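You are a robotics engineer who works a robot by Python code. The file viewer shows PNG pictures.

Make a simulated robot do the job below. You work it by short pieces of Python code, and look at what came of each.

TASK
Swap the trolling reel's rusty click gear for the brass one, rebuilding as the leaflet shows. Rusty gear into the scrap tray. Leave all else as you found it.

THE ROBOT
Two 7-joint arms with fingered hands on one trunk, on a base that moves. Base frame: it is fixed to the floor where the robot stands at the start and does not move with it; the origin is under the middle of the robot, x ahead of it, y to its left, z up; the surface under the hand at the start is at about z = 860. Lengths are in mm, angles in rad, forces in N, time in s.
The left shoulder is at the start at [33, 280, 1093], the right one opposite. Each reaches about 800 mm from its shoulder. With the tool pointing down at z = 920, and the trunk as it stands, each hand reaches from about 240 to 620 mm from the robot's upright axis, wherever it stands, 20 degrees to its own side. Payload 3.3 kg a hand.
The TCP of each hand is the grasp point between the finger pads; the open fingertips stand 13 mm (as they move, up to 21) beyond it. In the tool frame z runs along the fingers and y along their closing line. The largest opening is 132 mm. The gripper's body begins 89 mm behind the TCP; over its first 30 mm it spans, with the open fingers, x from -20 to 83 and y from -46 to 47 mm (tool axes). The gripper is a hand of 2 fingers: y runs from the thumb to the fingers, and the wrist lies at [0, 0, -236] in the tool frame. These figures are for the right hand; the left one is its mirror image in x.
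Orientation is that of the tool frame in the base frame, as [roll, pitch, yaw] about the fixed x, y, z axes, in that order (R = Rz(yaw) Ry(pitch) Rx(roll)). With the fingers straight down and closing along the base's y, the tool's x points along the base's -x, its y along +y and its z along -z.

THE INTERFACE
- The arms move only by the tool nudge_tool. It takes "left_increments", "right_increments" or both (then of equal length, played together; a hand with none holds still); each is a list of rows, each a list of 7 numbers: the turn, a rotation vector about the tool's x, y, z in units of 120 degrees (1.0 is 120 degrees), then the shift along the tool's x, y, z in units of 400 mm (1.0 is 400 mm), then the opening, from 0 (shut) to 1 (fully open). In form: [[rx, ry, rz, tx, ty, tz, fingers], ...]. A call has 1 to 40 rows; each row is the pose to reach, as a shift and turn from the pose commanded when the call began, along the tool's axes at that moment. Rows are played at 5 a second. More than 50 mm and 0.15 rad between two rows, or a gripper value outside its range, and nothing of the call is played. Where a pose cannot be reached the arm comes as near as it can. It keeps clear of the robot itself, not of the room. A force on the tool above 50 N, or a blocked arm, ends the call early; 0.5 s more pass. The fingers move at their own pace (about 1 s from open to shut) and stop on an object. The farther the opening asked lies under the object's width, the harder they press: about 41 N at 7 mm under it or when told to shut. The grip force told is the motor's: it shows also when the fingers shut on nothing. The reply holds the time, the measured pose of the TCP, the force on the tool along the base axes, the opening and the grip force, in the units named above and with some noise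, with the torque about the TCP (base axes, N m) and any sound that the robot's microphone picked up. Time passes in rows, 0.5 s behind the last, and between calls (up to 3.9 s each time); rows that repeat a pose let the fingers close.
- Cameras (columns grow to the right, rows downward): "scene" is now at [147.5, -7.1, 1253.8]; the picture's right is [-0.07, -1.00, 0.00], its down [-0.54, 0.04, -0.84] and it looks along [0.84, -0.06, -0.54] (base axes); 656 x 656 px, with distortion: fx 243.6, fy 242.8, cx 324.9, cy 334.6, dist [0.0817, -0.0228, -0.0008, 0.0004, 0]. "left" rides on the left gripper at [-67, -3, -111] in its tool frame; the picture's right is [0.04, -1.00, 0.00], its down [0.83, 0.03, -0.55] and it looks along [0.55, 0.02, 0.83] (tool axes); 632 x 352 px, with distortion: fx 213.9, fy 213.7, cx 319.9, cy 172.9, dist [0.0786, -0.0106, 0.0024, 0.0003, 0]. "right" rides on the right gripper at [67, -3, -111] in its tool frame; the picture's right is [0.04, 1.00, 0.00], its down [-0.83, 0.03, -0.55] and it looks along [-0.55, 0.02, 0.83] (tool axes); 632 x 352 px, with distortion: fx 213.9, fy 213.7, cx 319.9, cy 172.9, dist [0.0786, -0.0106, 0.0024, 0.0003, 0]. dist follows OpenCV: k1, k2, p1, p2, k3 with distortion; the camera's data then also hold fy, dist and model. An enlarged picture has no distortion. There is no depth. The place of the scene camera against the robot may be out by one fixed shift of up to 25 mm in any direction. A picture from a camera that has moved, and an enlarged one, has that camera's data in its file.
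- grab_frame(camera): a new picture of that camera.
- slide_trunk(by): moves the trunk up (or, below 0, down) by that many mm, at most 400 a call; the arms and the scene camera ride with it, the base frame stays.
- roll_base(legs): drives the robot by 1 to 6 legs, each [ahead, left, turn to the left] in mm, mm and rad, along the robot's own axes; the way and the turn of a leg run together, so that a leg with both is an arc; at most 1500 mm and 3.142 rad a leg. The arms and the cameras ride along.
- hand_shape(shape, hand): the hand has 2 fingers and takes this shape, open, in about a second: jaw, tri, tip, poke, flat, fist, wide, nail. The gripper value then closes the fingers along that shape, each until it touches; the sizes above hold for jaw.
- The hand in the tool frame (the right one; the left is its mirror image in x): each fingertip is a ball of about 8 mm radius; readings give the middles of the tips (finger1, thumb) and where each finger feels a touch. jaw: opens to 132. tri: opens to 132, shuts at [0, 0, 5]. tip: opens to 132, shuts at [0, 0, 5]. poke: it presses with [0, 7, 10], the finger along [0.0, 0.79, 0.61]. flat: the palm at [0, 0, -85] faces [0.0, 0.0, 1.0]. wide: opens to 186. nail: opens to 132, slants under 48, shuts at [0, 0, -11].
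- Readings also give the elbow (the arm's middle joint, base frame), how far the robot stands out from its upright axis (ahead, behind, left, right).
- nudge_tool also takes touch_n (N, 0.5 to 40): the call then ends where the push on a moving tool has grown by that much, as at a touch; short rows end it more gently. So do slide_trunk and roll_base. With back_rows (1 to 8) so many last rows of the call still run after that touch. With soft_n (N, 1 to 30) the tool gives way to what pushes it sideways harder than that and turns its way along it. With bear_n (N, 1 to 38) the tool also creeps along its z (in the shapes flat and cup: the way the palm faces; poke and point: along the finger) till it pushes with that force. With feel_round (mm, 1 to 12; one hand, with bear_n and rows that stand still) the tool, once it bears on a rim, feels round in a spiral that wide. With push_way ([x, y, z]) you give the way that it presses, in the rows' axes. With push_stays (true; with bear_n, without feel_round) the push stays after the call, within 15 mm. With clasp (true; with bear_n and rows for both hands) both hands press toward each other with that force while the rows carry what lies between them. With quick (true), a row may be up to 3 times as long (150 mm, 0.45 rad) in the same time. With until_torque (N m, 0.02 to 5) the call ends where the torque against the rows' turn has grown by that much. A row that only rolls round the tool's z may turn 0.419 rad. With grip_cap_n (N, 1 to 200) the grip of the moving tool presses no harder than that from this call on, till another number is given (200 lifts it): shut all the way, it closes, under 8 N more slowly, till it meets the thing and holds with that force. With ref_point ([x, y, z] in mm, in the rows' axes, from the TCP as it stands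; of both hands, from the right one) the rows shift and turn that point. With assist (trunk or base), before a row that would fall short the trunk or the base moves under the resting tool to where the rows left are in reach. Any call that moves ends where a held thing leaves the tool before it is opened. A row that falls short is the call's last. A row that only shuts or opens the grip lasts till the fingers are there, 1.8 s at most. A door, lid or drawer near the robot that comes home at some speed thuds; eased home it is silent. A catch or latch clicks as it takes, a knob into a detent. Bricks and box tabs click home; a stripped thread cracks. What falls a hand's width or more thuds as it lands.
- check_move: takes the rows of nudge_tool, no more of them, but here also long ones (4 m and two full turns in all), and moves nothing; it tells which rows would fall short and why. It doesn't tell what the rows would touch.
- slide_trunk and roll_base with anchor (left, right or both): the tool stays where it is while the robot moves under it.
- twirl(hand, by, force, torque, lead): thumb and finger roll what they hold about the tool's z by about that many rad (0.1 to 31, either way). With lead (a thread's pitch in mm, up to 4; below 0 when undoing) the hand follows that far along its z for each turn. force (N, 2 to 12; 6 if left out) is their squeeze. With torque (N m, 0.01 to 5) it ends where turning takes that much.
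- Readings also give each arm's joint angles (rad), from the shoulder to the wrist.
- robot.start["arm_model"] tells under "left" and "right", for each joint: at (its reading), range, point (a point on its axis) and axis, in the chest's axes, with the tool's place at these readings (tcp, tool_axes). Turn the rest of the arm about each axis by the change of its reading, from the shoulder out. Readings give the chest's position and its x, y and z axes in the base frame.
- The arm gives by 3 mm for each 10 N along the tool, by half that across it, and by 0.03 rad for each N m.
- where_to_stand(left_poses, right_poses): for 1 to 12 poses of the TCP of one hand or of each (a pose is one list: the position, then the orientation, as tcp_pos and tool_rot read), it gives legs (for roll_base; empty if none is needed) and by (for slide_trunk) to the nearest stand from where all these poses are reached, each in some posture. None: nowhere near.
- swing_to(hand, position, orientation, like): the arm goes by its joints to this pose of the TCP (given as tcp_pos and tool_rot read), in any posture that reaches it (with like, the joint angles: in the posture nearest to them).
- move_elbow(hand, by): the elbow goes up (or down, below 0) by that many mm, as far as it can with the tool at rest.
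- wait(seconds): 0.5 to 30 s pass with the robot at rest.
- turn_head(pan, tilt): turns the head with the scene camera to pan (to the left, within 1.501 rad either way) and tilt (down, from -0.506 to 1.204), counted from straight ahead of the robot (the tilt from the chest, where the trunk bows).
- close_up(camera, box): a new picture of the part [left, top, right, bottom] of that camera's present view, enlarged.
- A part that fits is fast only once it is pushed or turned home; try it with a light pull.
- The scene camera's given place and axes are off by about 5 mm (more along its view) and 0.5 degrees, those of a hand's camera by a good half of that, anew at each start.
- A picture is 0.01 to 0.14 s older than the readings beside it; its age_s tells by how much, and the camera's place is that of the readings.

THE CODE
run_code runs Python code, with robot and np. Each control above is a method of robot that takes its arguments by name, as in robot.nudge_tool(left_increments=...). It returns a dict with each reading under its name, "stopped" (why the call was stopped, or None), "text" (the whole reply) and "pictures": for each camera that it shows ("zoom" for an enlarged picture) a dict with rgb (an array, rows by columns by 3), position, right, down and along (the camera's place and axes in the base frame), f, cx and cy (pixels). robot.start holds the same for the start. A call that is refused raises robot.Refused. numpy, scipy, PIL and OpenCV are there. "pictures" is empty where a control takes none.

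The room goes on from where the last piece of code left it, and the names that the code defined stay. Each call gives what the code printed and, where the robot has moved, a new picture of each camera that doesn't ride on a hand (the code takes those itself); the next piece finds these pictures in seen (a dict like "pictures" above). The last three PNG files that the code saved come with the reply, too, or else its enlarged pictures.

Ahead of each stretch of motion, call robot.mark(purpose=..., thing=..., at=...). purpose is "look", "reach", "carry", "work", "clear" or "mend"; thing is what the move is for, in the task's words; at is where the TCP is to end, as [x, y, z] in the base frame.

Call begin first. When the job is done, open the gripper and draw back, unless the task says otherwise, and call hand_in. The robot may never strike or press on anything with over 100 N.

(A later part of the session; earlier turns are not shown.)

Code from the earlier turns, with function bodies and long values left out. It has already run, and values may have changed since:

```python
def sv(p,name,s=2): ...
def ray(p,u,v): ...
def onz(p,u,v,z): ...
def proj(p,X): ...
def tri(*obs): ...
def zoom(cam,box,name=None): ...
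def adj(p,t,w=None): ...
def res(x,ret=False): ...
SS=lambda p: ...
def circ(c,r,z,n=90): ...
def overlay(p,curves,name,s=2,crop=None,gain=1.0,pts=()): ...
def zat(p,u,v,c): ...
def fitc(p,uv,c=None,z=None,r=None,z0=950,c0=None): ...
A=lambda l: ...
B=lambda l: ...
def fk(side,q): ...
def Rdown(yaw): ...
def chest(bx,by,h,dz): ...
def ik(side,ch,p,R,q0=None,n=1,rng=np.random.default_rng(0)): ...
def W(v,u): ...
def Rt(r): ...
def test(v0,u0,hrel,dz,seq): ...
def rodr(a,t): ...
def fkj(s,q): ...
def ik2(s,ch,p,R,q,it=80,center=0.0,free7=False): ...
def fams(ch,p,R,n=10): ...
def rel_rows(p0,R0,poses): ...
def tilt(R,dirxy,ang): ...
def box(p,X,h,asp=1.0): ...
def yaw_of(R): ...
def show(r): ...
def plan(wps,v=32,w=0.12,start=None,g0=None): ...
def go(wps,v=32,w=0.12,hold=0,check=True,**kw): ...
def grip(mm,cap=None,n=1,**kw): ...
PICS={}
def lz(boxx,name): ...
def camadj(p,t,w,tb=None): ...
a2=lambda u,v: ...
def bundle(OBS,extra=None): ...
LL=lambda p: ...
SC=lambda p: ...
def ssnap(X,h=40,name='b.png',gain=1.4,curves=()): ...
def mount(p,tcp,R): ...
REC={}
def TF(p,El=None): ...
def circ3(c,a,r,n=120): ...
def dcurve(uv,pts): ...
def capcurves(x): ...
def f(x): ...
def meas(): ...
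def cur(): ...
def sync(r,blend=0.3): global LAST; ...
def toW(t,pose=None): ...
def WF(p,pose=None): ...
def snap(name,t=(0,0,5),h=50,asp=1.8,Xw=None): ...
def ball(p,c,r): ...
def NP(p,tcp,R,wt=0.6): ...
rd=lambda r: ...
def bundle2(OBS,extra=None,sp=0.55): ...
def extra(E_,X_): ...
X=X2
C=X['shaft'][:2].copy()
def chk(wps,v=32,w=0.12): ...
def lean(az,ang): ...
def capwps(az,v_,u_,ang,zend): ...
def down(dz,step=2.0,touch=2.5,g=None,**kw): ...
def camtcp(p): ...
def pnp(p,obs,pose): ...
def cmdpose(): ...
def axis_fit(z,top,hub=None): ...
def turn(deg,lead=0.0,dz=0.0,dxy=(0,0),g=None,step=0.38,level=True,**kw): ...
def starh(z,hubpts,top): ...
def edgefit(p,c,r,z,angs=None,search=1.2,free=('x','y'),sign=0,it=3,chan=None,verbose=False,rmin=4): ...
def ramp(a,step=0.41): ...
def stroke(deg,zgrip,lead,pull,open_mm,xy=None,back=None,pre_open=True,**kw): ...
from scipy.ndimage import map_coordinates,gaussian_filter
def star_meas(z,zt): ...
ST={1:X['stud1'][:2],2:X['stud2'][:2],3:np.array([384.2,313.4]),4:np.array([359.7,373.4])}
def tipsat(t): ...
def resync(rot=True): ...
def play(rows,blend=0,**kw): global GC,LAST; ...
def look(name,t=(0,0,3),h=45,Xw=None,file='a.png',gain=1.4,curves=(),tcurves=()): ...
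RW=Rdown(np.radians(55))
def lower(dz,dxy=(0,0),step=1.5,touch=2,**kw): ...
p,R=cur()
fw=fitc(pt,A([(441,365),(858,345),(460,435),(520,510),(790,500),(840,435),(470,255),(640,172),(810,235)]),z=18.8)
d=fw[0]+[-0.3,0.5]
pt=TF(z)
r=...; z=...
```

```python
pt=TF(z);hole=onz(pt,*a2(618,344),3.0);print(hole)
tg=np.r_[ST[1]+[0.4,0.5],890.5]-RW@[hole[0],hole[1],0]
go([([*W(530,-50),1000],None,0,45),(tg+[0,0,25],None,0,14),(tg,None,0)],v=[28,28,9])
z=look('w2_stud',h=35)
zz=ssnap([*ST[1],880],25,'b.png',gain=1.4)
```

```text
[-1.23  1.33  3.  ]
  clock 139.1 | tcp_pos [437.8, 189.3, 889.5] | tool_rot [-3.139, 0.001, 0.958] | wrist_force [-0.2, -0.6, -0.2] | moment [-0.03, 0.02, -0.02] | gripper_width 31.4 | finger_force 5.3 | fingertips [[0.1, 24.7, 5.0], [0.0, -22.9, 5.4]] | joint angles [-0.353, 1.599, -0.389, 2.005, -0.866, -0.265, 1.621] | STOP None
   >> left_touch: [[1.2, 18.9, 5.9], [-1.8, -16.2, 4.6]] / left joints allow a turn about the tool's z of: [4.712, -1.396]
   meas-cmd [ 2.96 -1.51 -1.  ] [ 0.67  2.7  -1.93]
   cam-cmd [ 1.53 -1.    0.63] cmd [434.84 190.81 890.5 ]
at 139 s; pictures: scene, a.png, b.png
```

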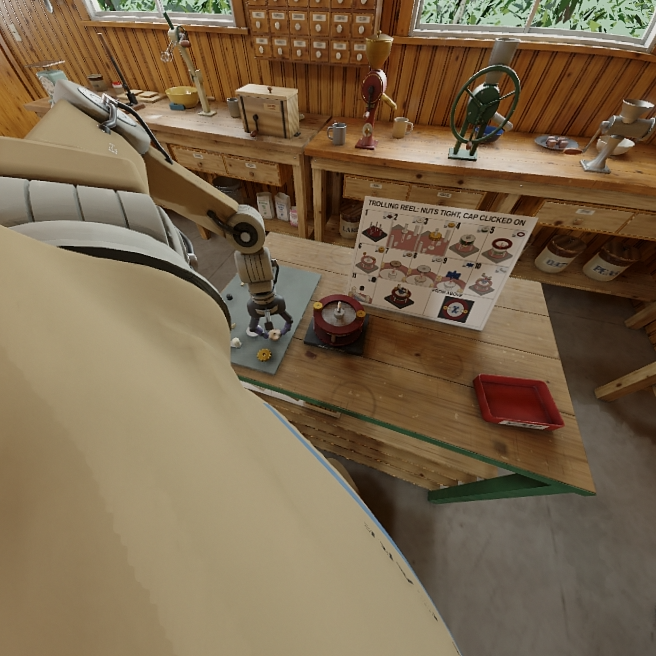

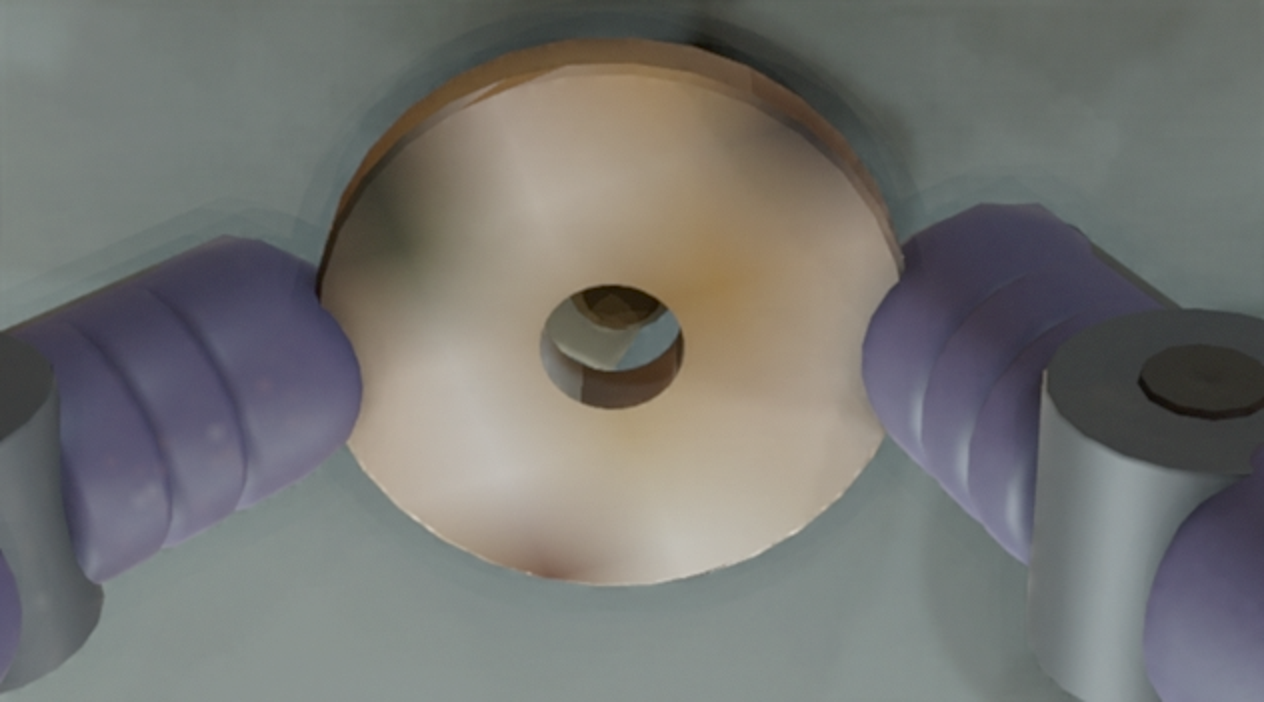

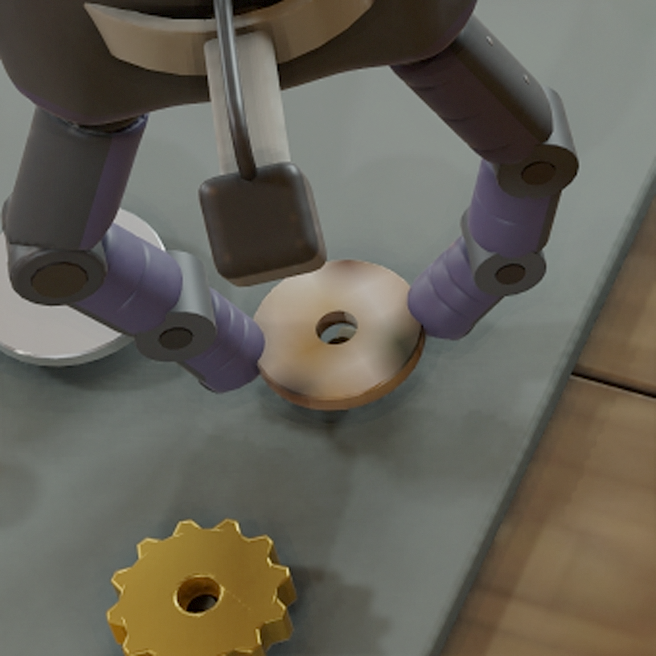

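```python
pt=TF(z)
hole=onz(pt,*a2(612,346.5),3.0);sd=fitc(pt,A([(582,302),(595,318),(622,326),(648,318),(662,303)]),z=10.6,r=2.9,c0=[0,0]);print(hole,sd)
d=np.clip(sd[0]-hole[:2],-2,2);print(d)
r=lower(10,d*0.8,step=1.3)
z=look('w2_stud3',h=35)
```

```text
[-0.89  1.47  3.  ] (array([-0.86,  0.94]), 10.6, 2.9, 0.02)
[ 0.03 -0.53]
  clock 141.1 | tcp_pos [435.6, 190.5, 884.6] | tool_rot [-3.139, -0.001, 0.958] | wrist_force [-0.5, 0.2, 1.2] | moment [0.01, -0.02, 0.01] | gripper_width 31.8 | finger_force 5.3 | fingertips [[0.1, 24.7, 5.0], [0.1, -22.3, 5.0]] | joint angles [-0.353, 1.571, -0.386, 1.986, -0.874, -0.278, 1.602] | STOP stopped in row 8 (left hand): the force on the tool changed by as much as was asked; the commanded pose now lies on the row's line, as far along as the tool got
   >> left_touch: [[1.5, 19.4, 4.8], [-0.9, -16.2, 5.0]] / left joints allow a turn about the tool's z of: [4.538, -1.396] / stopped in row 8 (left hand): the force on the tool changed by as much as was asked; the commanded pose now lies on the row's line, as far along as the tool got
   resync [435.29 190.11 883.33] moved [ 0.78 -0.97  2.83] 
   meas-cmd [0.31 0.39 1.27] [ 2.31  1.55 -1.93]
   cam-cmd [ 1.   -0.24  0.15] cmd [435.29 190.11 883.33]
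at 141 s; pictures: scene, a.png
```

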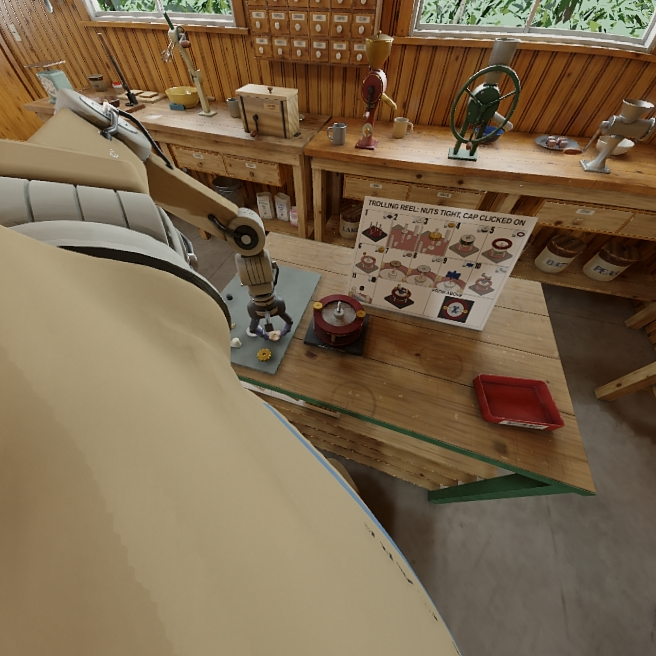

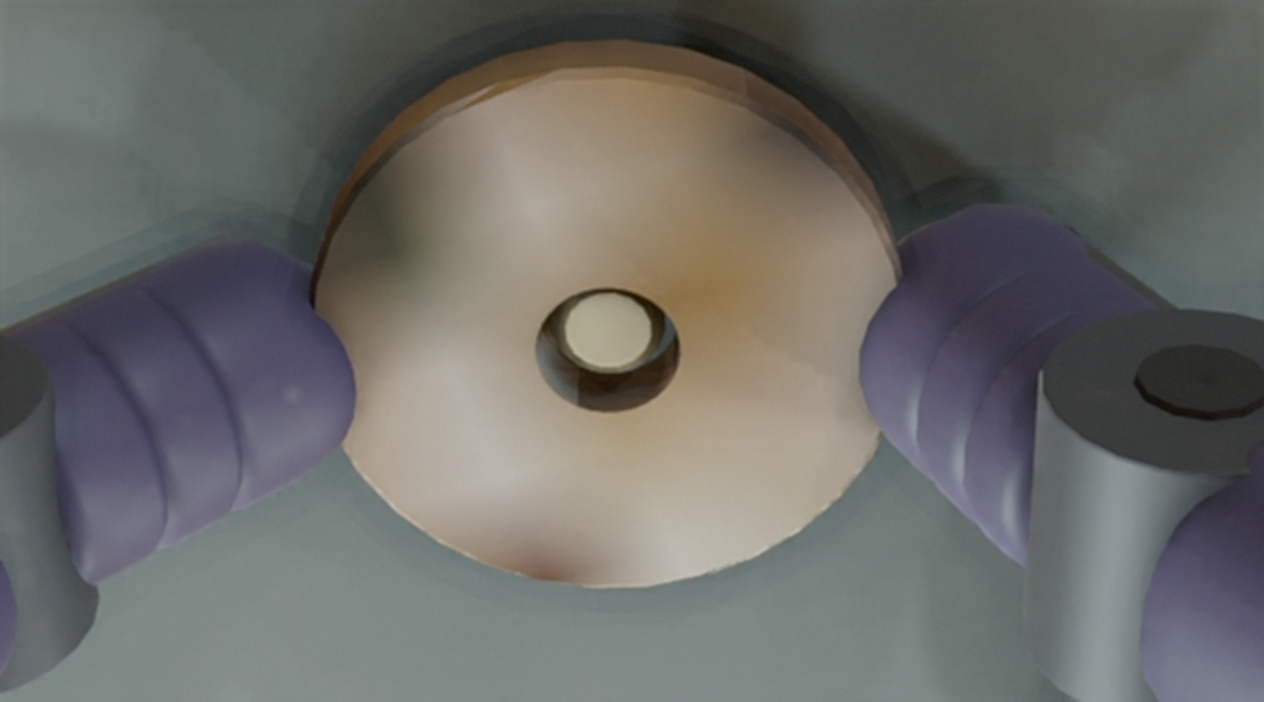

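```python
REC['w2_mat']=cur()
robot.mark(purpose='clear',thing='brown washer',at=[435,190,905])
grip(46)
z=look('w2_rel',h=35,file='c.png')
p,R=cur();NL=X['nutL'][:2].copy();NR=X['nutR'][:2].copy()
Yd=lambda d:Rdown(np.radians(d))
robot.mark(purpose='reach',thing='left brass nut',at=[*map(float,NL),959])
wps=[(p+[0,0,26],None,46,10),([*W(505,-20),975],Yd(-70),40,30),([*NL,1010],Yd(-190),36,14),([*NL,976],Yd(-205),36)]
go(wps,v=[12,30,30,10],w=0.33)
z=look('nL_hover',Xw=[*NL,958],h=40,curves=[circ(NL,12.5,958),circ(NL,3.2,958)])
```

```text
clock 142.0 | tcp_pos [436.4, 190.2, 885.1] | tool_rot [-3.139, -0.001, 0.958] | wrist_force [0.3, 0.6, 0.2] | moment [0.02, -0.01, -0.01] | gripper_width 46.5 | finger_force 0.0 | fingertips [[-0.2, 31.9, 5.0], [-0.3, -32.1, 5.3]] | joint angles [-0.351, 1.569, -0.384, 1.99, -0.88, -0.281, 1.604] | STOP None
   >> left_mean force: [-0.31, 0.46, 0.51] / left joints allow a turn about the tool's z of: [4.538, -1.396]
   meas-cmd [1.11 0.09 1.77] [ 2.31  1.55 -1.93]
   cam-cmd [0.56 0.25 1.41] cmd [435.29 190.11 883.33]
Traceback (most recent call last):
  File "code74", line 10, in <module>
    go(wps,v=[12,30,30,10],w=0.33)
    ~~^^^^^^^^^^^^^^^^^^^^^^^^^^^^
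  File "code21", line 50, in go
    return play(rows,**kw)
  File "code63", line 4, in play
    r=robot.nudge_tool(left_increments=rows,**kw);GC=rows[-1][6];LAST=r
Refused: row 4 steps farther than a row can; nothing moved
at 142 s; pictures: scene, c.png
```

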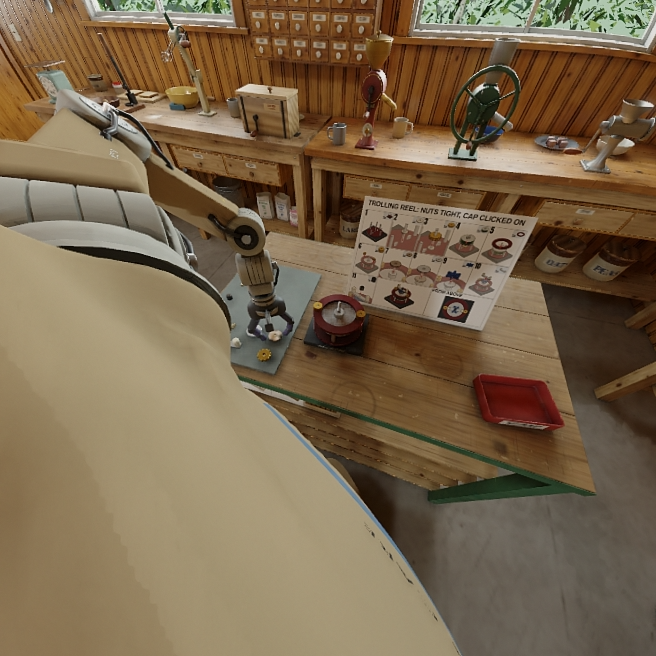

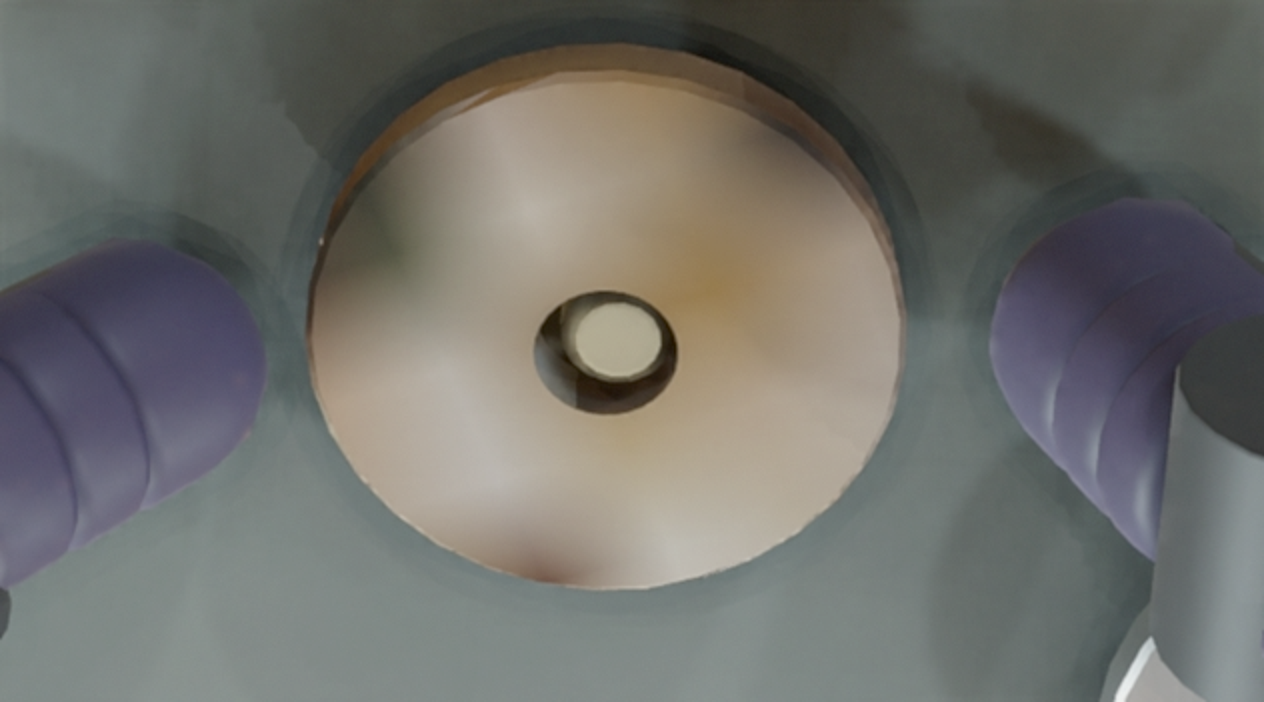

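```python
wps=[(p+[0,0,26],Yd(50),46,10),([*W(505,-20),978],Yd(-65),40,30),([*NL,1002],Yd(-178),36,14),([*NL,976],Yd(-205),36)]
print(len(plan(wps,[12,30,30,10],0.146)[2]))
go(wps,v=[12,30,30,10],w=0.146)
z=look('nL_hover',Xw=[*NL,958],h=40,curves=[circ(NL,12.5,958),circ(NL,3.2,958)])
```

```text
35
  clock 149.4 | tcp_pos [551.5, 120.5, 976.8] | tool_rot [-3.141, 0.001, 2.705] | wrist_force [1.2, -0.2, -0.2] | moment [-0.02, -0.02, -0.02] | gripper_width 36.7 | finger_force 0.1 | fingertips [[0.2, 25.7, 4.7], [0.3, -26.9, 4.8]] | joint angles [-0.852, 2.344, -0.012, 1.915, -0.483, 0.173, -2.436] | STOP None
   >> left joints allow a turn about the tool's z of: [0.698, -5.585]
   meas-cmd [ 0.72 -0.26  0.8 ] [-0.96 -0.66 -0.26]
   cam-cmd [ 0.49 -0.47 -0.22] cmd [550.78 120.76 976.  ]
at 149 s; pictures: scene, a.png
```

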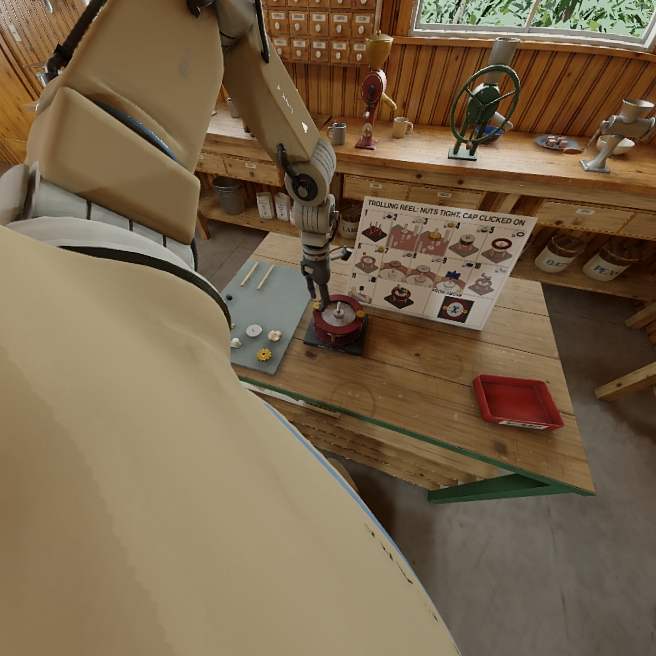

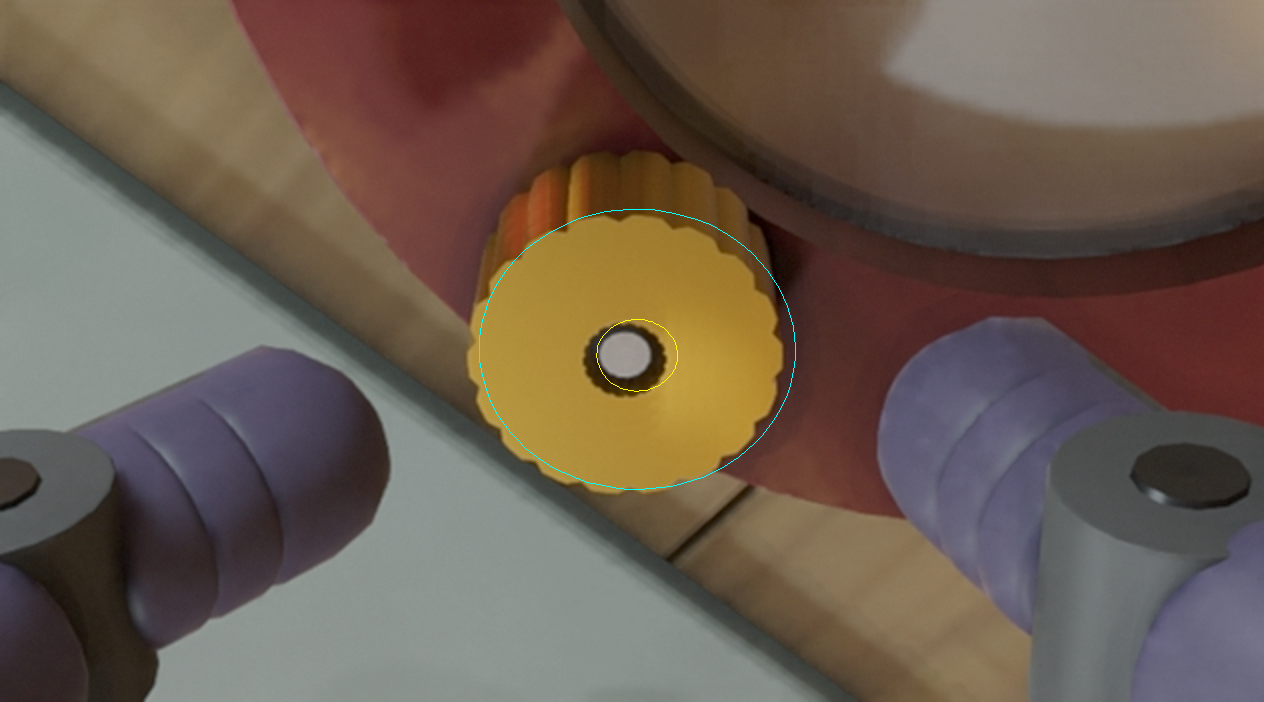

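```python
def nut_meas(z,zn,guess=(0,0)):
    """centre of a nut's hole in the tool frame for its top at tool depth zn, and how deep the stud's top lies"""
    pt=TF(z);best=None
    for x0 in(-1.2,0,1.2):
        for y0 in(-1,0,1):
            try: t=edgefit(pt,(guess[0]+x0,guess[1]+y0),3.25,zn,search=1.0,free=('x','y'),angs=np.arange(0,360,10),chan=(1,0.7,-1.7),sign=1,rmin=2)
            except Exception: continue
            if t[2]>24 and(best is None or t[1]<best[1]): best=t
    return best
m=nut_meas(z,18.3);print(m)
go([(toW([m[0][0],m[0][1],17.3]),None,35)],v=6)
z=look('nL_pre',h=35)
print(nut_meas(z,1.0))
```

```text
(array([ 0.56,  1.01,  3.25, 18.3 ]), 0.027, 36)
  clock 150.6 | tcp_pos [550.6, 120.7, 958.0] | tool_rot [-3.137, 0.002, 2.71] | wrist_force [-0.1, -0.7, 0.1] | moment [0.01, -0.04, -0.04] | gripper_width 34.9 | finger_force 0.0 | fingertips [[-0.3, 26.5, 6.1], [0.3, -26.9, 4.8]] | joint angles [-0.925, 2.335, 0.007, 1.883, -0.454, 0.147, -2.44] | STOP None
   >> left joints allow a turn about the tool's z of: [0.698, -5.585]
   meas-cmd [-0.1  -1.21 -0.7 ] [-5.01  0.12  4.74]
   cam-cmd [ 0.35 -0.82 -2.02] cmd [550.7  121.91 958.7 ]
(array([ 0.15, -0.12,  3.25,  1.  ]), 0.044, 36)
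at 151 s; pictures: scene, a.png
```

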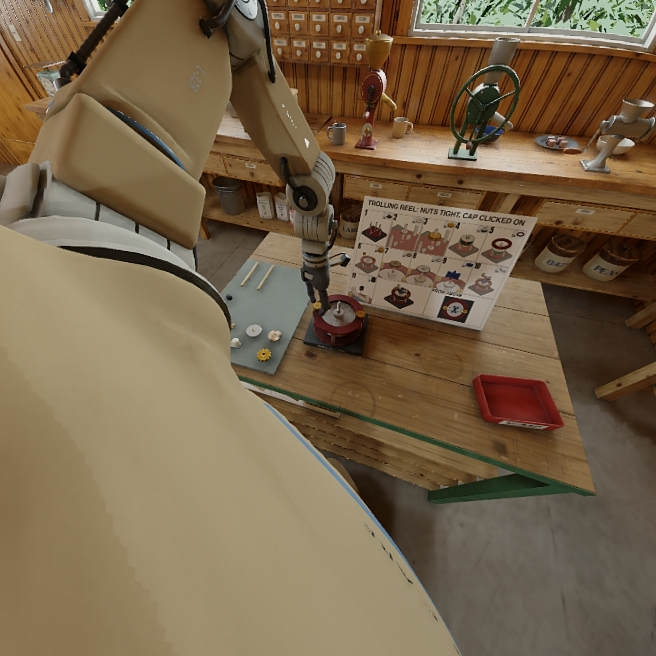

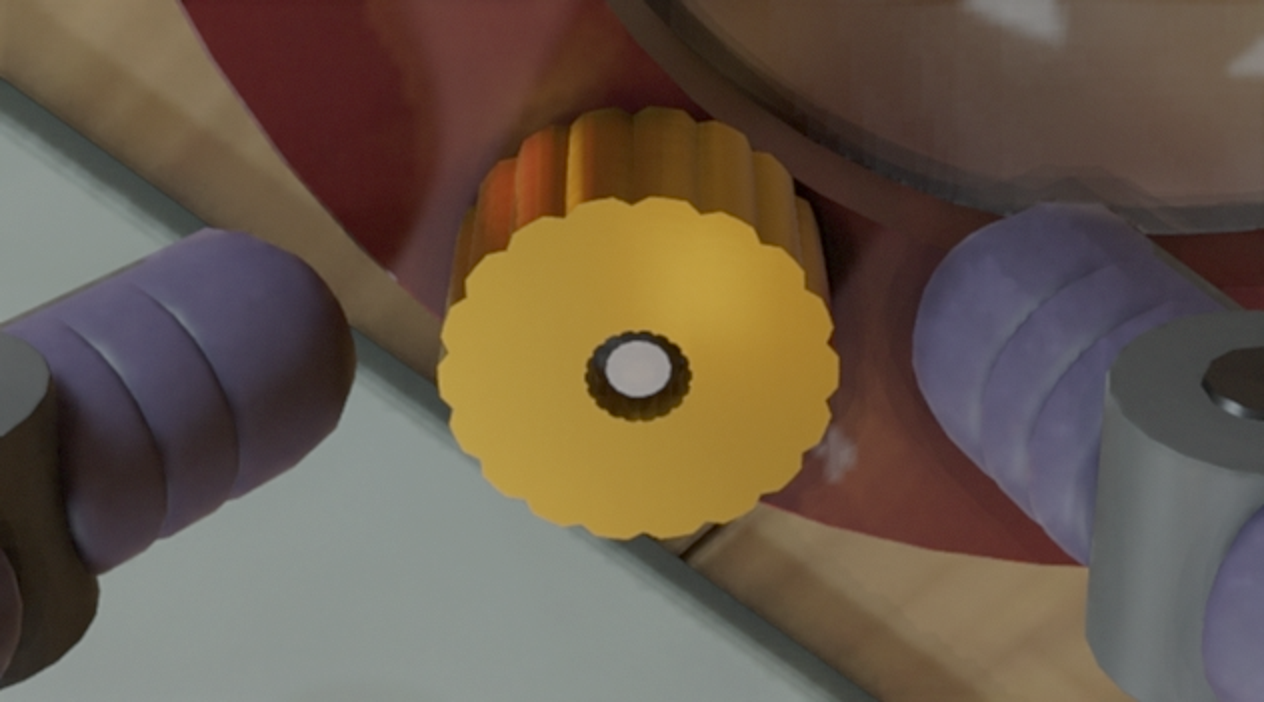

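```python
robot.mark(purpose='work',thing='left brass nut',at=[*map(float,NL),963])
r=grip(0,cap=14)
r=turn(305,lead=1.0,dz=0.6,until_torque=1.0)
z=look('nL_1',h=35)
print(nut_meas(z,0.5))
```

```text
clock 152.0 | tcp_pos [550.4, 120.7, 957.9] | tool_rot [-3.137, 0.002, 2.708] | wrist_force [-0.8, -0.3, -0.6] | moment [0.0, 0.0, -0.02] | gripper_width 20.9 | finger_force 14.1 | fingertips [[0.2, 17.1, 4.6], [-0.6, -17.4, 4.1]] | joint angles [-0.925, 2.335, 0.007, 1.883, -0.454, 0.147, -2.442] | STOP None
   >> left_mean force: [-0.39, -0.04, 0.2] / left_touch: [[-0.2, 12.4, 5.4], [-2.4, -13.2, 4.5]] / left joints allow a turn about the tool's z of: [0.698, -5.585]
   meas-cmd [-0.3  -1.21 -0.8 ] [-5.01  0.12  2.74]
  clock 155.6 | tcp_pos [550.5, 120.8, 961.3] | tool_rot [-3.141, 0.001, 1.748] | wrist_force [0.6, -1.8, -0.5] | moment [0.0, -0.08, -0.04] | gripper_width 20.4 | finger_force 14.0 | fingertips [[0.0, 18.2, 4.4], [0.2, -16.8, 4.5]] | joint angles [-1.012, 2.077, 0.398, 1.857, -0.855, 0.072, 2.738] | STOP None
   >> left_touch: [[0.4, 13.0, 6.2], [-0.7, -12.7, 3.9]] / left joints allow a turn about the tool's z of: [5.934, -0.349]
   meas-cmd [-0.2  -1.11  1.15] [-1.09  0.41  2.67]
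   cam-cmd [ 0.36 -0.1  -1.08] cmd [550.7  121.91 960.15]
(array([-0.44,  0.72,  3.25,  0.5 ]), 0.018, 36)
at 156 s; pictures: scene, a.png
```

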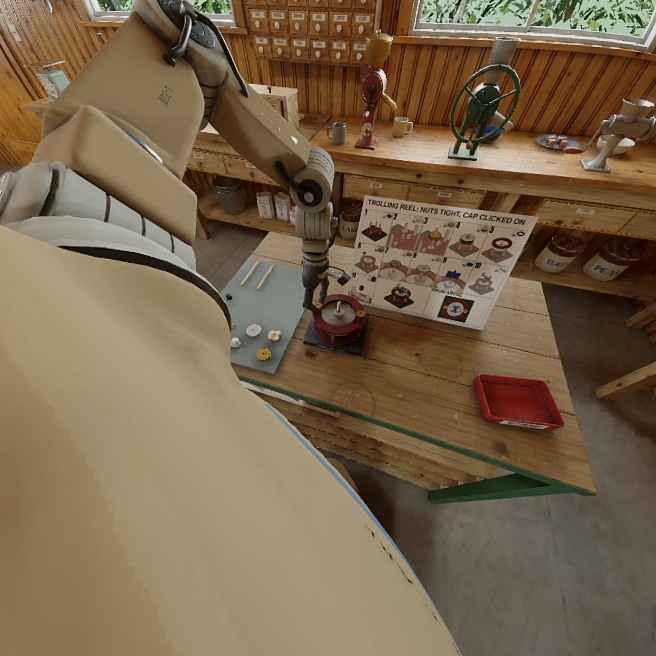

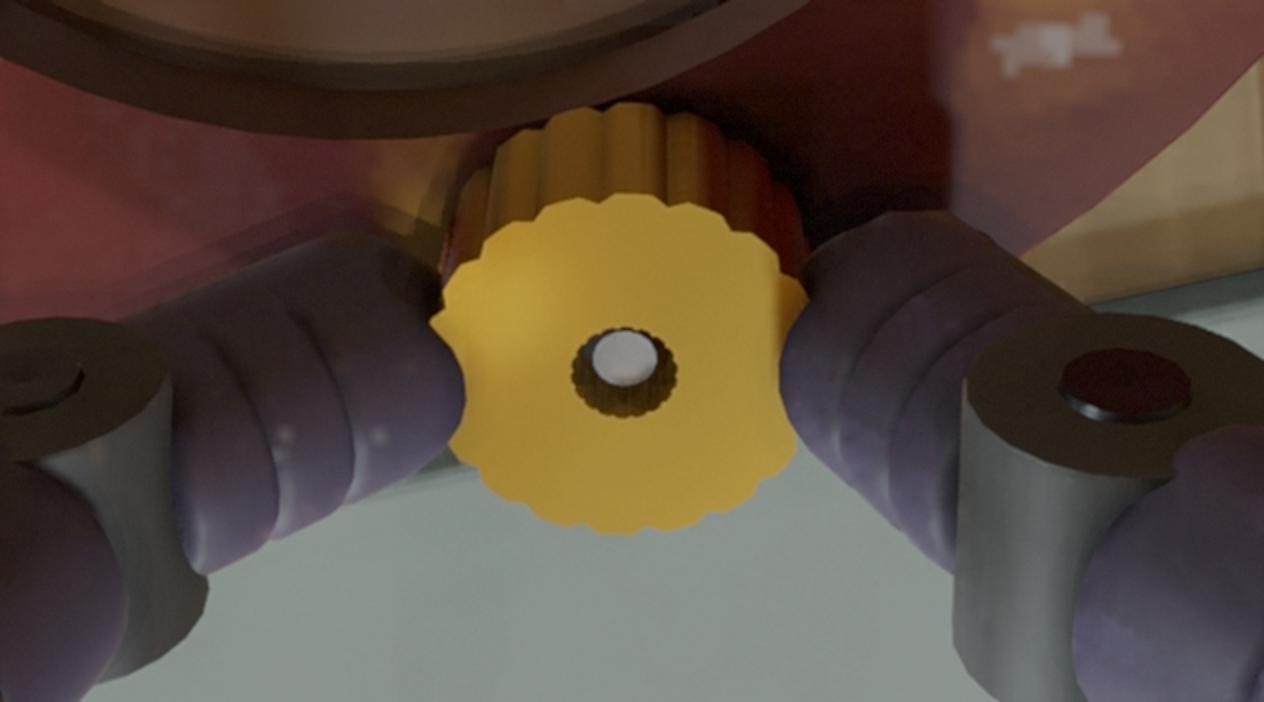

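```python
def stud_depth(z,zn):
    m=nut_meas(z,zn)
    if m is None: return None,None
    c=m[0][:2];pt=TF(z);img=gaussian_filter(z['rgb'][...,2].astype(float),0.6)
    ds=np.linspace(-0.5,8.0,171)
    v=np.mean([map_coordinates(img,proj(pt,np.stack([c[0]+2.0+0*ds,c[1]+dy+0*ds,zn+ds],1))[:,::-1].T,order=1) for dy in(-.3,0,.3)],0)
    g=np.gradient(gaussian_filter(v,3));j=np.argmax(g)
    return c,round(float(ds[j]),2),round(float(g[j]),2)
print(stud_depth(PICS['nL_pre'],0.3),stud_depth(PICS['nL_1'],0.5))
AXL=cur()[0][:2].copy();zg_=958.7+0.6
for i in range(2):
    r=stroke(305,zg_,1.0,1.6,34,xy=AXL,grip_cap_n=8)
    z=look('nL_%d'%(2+i),h=35,file='ab'[i]+'.png');d=stud_depth(z,1.0);print(d)
    zg_+=0.85
    if r['stopped'] or d[1] is None or d[1]>3.0+0.85*i+0.6: break
```

```text
(array([-0.28, -0.15]), 0.85, 8.5) (array([-0.44,  0.72]), 1.8, 4.53)
  clock 164.2 | tcp_pos [550.9, 121.6, 960.6] | tool_rot [-3.14, 0.005, 1.746] | wrist_force [0.7, -2.6, 2.1] | moment [-0.05, 0.04, -0.05] | gripper_width 19.8 | finger_force 7.9 | fingertips [[0.1, 17.4, 4.4], [0.2, -16.8, 4.5]] | joint angles [-1.038, 2.051, 0.456, 1.85, -0.895, 0.065, 2.723] | STOP None
   >> left_touch: [[-0.3, 12.5, 4.5], [-0.4, -11.4, 4.3]] / left joints allow a turn about the tool's z of: [5.934, -0.349]
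   meas-cmd [ 0.2  -0.31 -1.15] [-5.2   0.7   0.67]
   cam-cmd [ 0.28 -0.92  0.47] cmd [550.7  121.91 961.75]
(array([0.18, 0.63]), 4.6, 2.85)
at 164 s; pictures: scene, a.png
```

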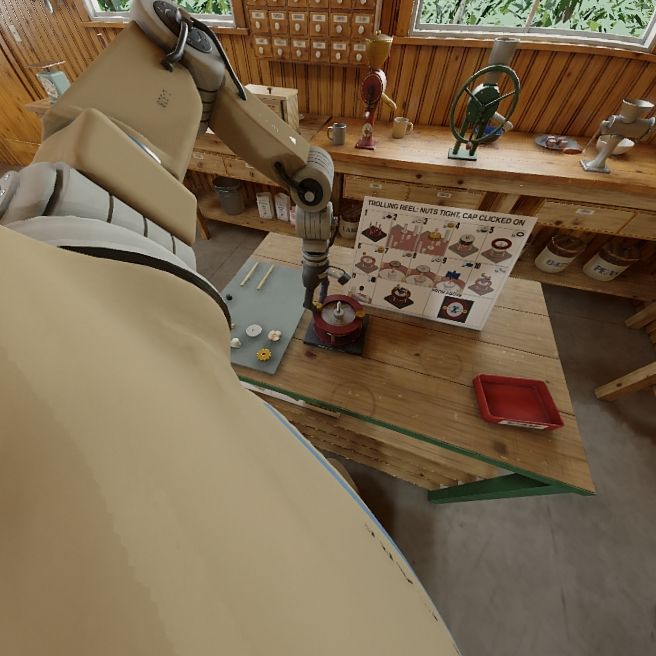

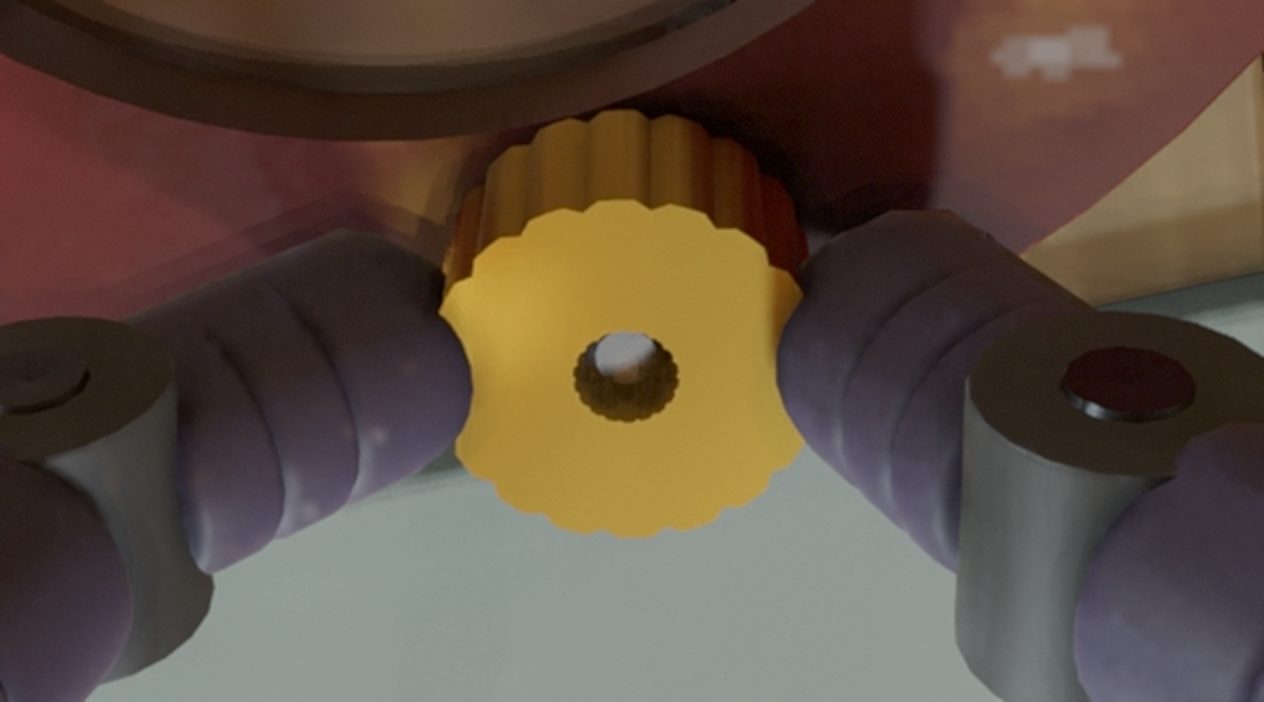

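```python
def stud_depth(z,zn):
    m=nut_meas(z,zn)
    if m is None: return None,None
    c=m[0][:2];pt=TF(z);img=gaussian_filter(z['rgb'][...,2].astype(float),0.5)
    ds=np.linspace(-0.5,8.0,171)
    v=np.mean([map_coordinates(img,proj(pt,np.stack([c[0]+2.0+0*ds,c[1]+dy+0*ds,zn+ds],1))[:,::-1].T,order=1) for dy in(-.3,0,.3)],0)
    b=v[:8].min();j=np.argmax(v>b+max(10,0.2*(v.max()-b)))
    return c,round(float(ds[j]),2),round(float(v.max()-b))
print([stud_depth(PICS[k],0.5) for k in('nL_pre','nL_1','nL_2')])
zg_=960.6
r=stroke(305,zg_,1.0,2.4,34,xy=AXL)
z=look('nL_3',h=35);d=stud_depth(z,0.7);print(d)
```

```text
[(array([-0.16, -0.13]), 0.7, 119), (array([-0.44,  0.72]), 1.7, 106), (array([-0.13,  0.62]), 3.95, 106)]
  clock 172.9 | tcp_pos [550.8, 121.2, 964.1] | tool_rot [3.14, 0.001, 1.743] | wrist_force [1.4, -1.2, -1.3] | moment [-0.01, 0.0, -0.01] | gripper_width 20.2 | finger_force 7.7 | fingertips [[0.1, 17.9, 4.4], [0.2, -16.8, 4.5]] | joint angles [-1.012, 2.056, 0.429, 1.866, -0.89, 0.063, 2.728] | STOP None
   >> left_touch: [[1.0, 11.3, 5.2], [-0.5, -10.7, 2.5]] / left joints allow a turn about the tool's z of: [5.934, -0.349]
   meas-cmd [ 0.1  -0.71  0.25] [-0.71 -1.74 -2.33]
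   cam-cmd [ 0.34 -0.49 -0.25] cmd [550.7  121.91 963.85]
(array([-1.65,  0.78]), 6.75, 55)
at 173 s; pictures: scene, a.png
```

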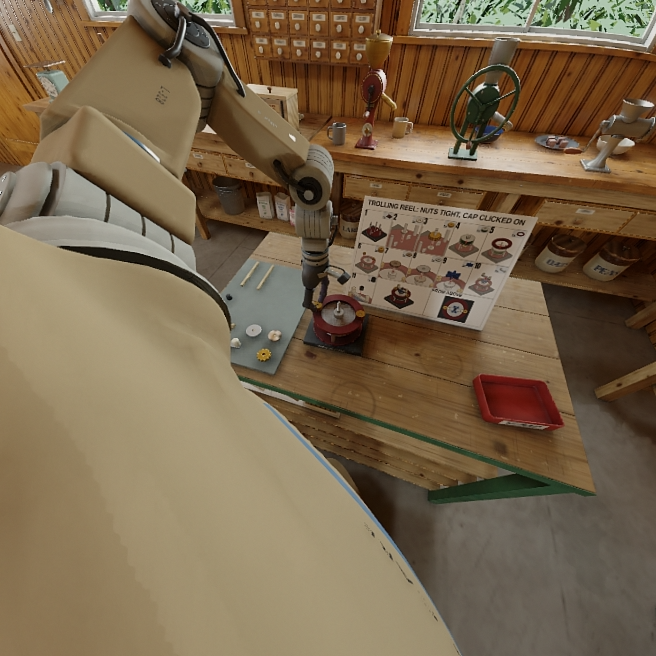

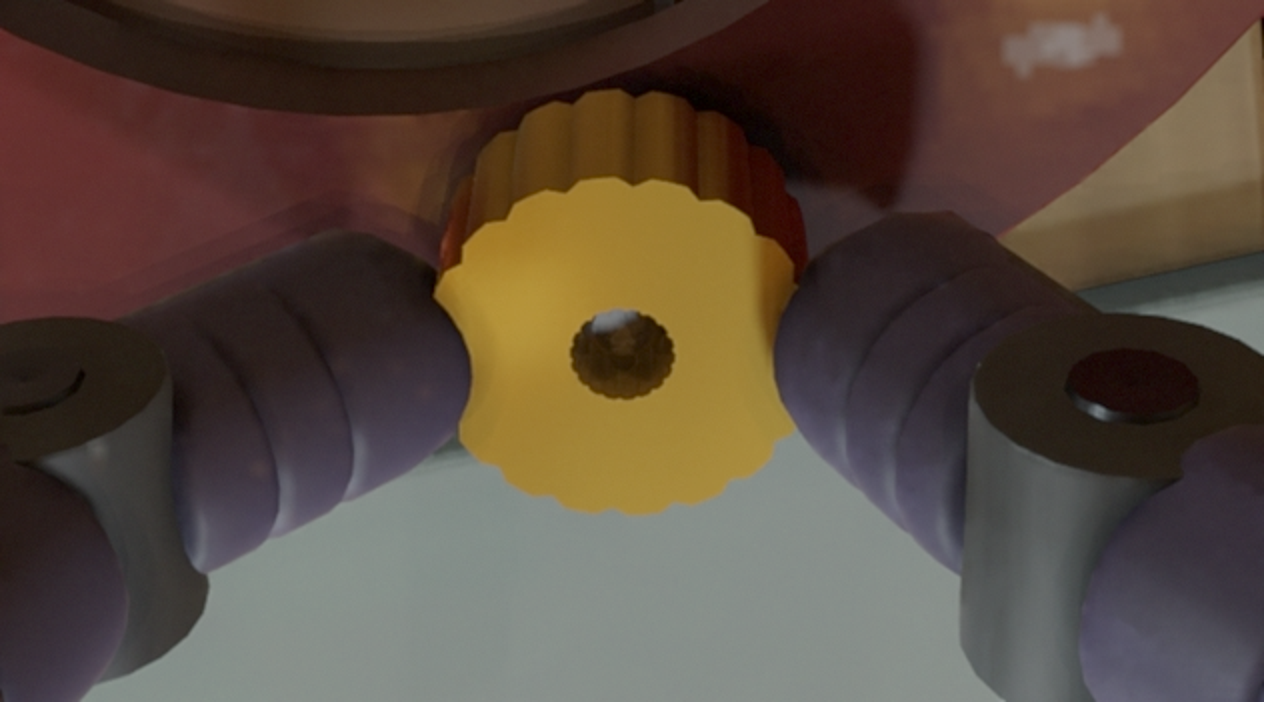

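```python
r=stroke(305,960.2,1.0,1.6,34,xy=AXL)
z=look('nL_4',h=35);d=stud_depth(z,0.7);print(d)
zz=ssnap([*NL,955],20,'b.png',gain=1.5)
```

```text
clock 181.5 | tcp_pos [550.4, 121.1, 963.1] | tool_rot [3.141, -0.003, 1.743] | wrist_force [-0.1, -2.4, -1.2] | moment [-0.01, 0.0, 0.02] | gripper_width 19.5 | finger_force 7.2 | fingertips [[0.1, 17.9, 4.4], [0.0, -17.9, 4.6]] | joint angles [-1.019, 2.07, 0.419, 1.859, -0.876, 0.066, 2.735] | STOP None
   >> left_touch: [[1.3, 13.0, 5.3], [-1.1, -10.9, 4.9]] / left joints allow a turn about the tool's z of: [5.934, -0.349]
   meas-cmd [-0.3  -0.81  0.45] [ 3.06 -0.07 -2.33]
   cam-cmd [ 0.91 -1.07  0.69] cmd [550.7  121.91 962.65]
(array([0.77, 1.28]), -0.5, 1)
at 181 s; pictures: scene, a.png, b.png
```

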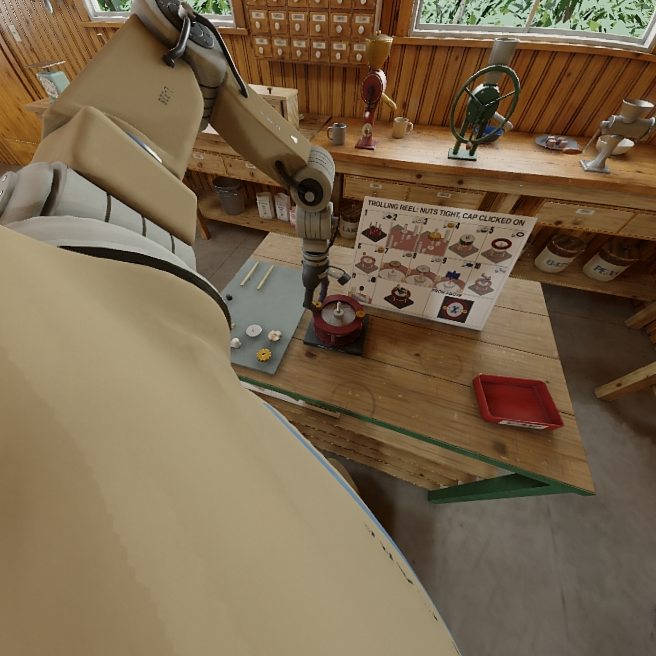

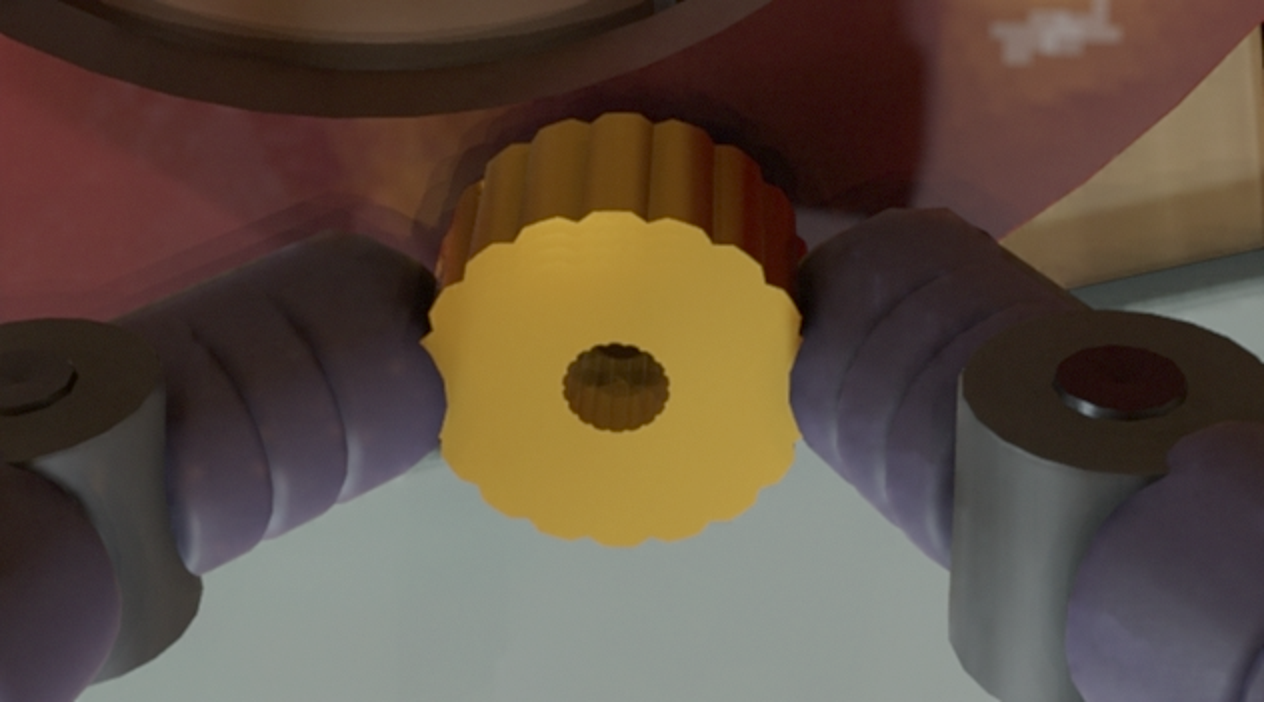

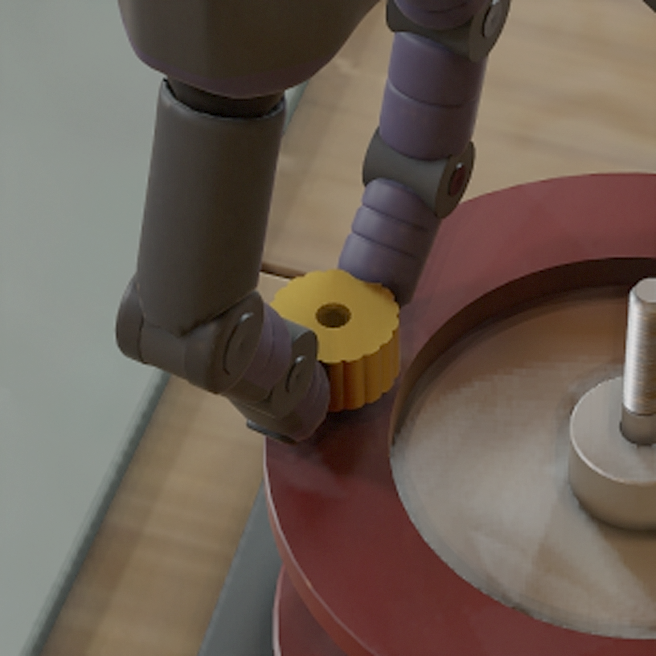

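```python
REC['nL']=cur()
robot.mark(purpose='carry',thing='left brass nut',at=[*map(float,W(542,22)),881])
r=down(-18,step=3.5,touch=5,grip_cap_n=6)
z=look('nL_up',h=35)
zz=ssnap([*NL,955],20,'b.png',gain=1.5)
```

```text
clock 183.2 | tcp_pos [551.0, 123.5, 981.2] | tool_rot [3.141, -0.003, 1.745] | wrist_force [0.2, 0.9, -1.0] | moment [-0.02, 0.03, 0.01] | gripper_width 18.5 | finger_force 3.1 | fingertips [[0.3, 18.8, 4.8], [-0.9, -17.8, 5.6]] | joint angles [-0.941, 2.054, 0.41, 1.887, -0.934, 0.091, 2.737] | STOP None
   >> left_touch: [[1.0, 12.9, 4.9], [-1.7, -11.0, 4.5]] / left joints allow a turn about the tool's z of: [5.934, -0.349]
   meas-cmd [0.3  1.59 0.55] [ 3.06 -0.06 -0.33]
   cam-cmd [ 0.09  1.26 -0.25] cmd [550.7  121.91 980.65]
at 183 s; pictures: scene, a.png, b.png
```

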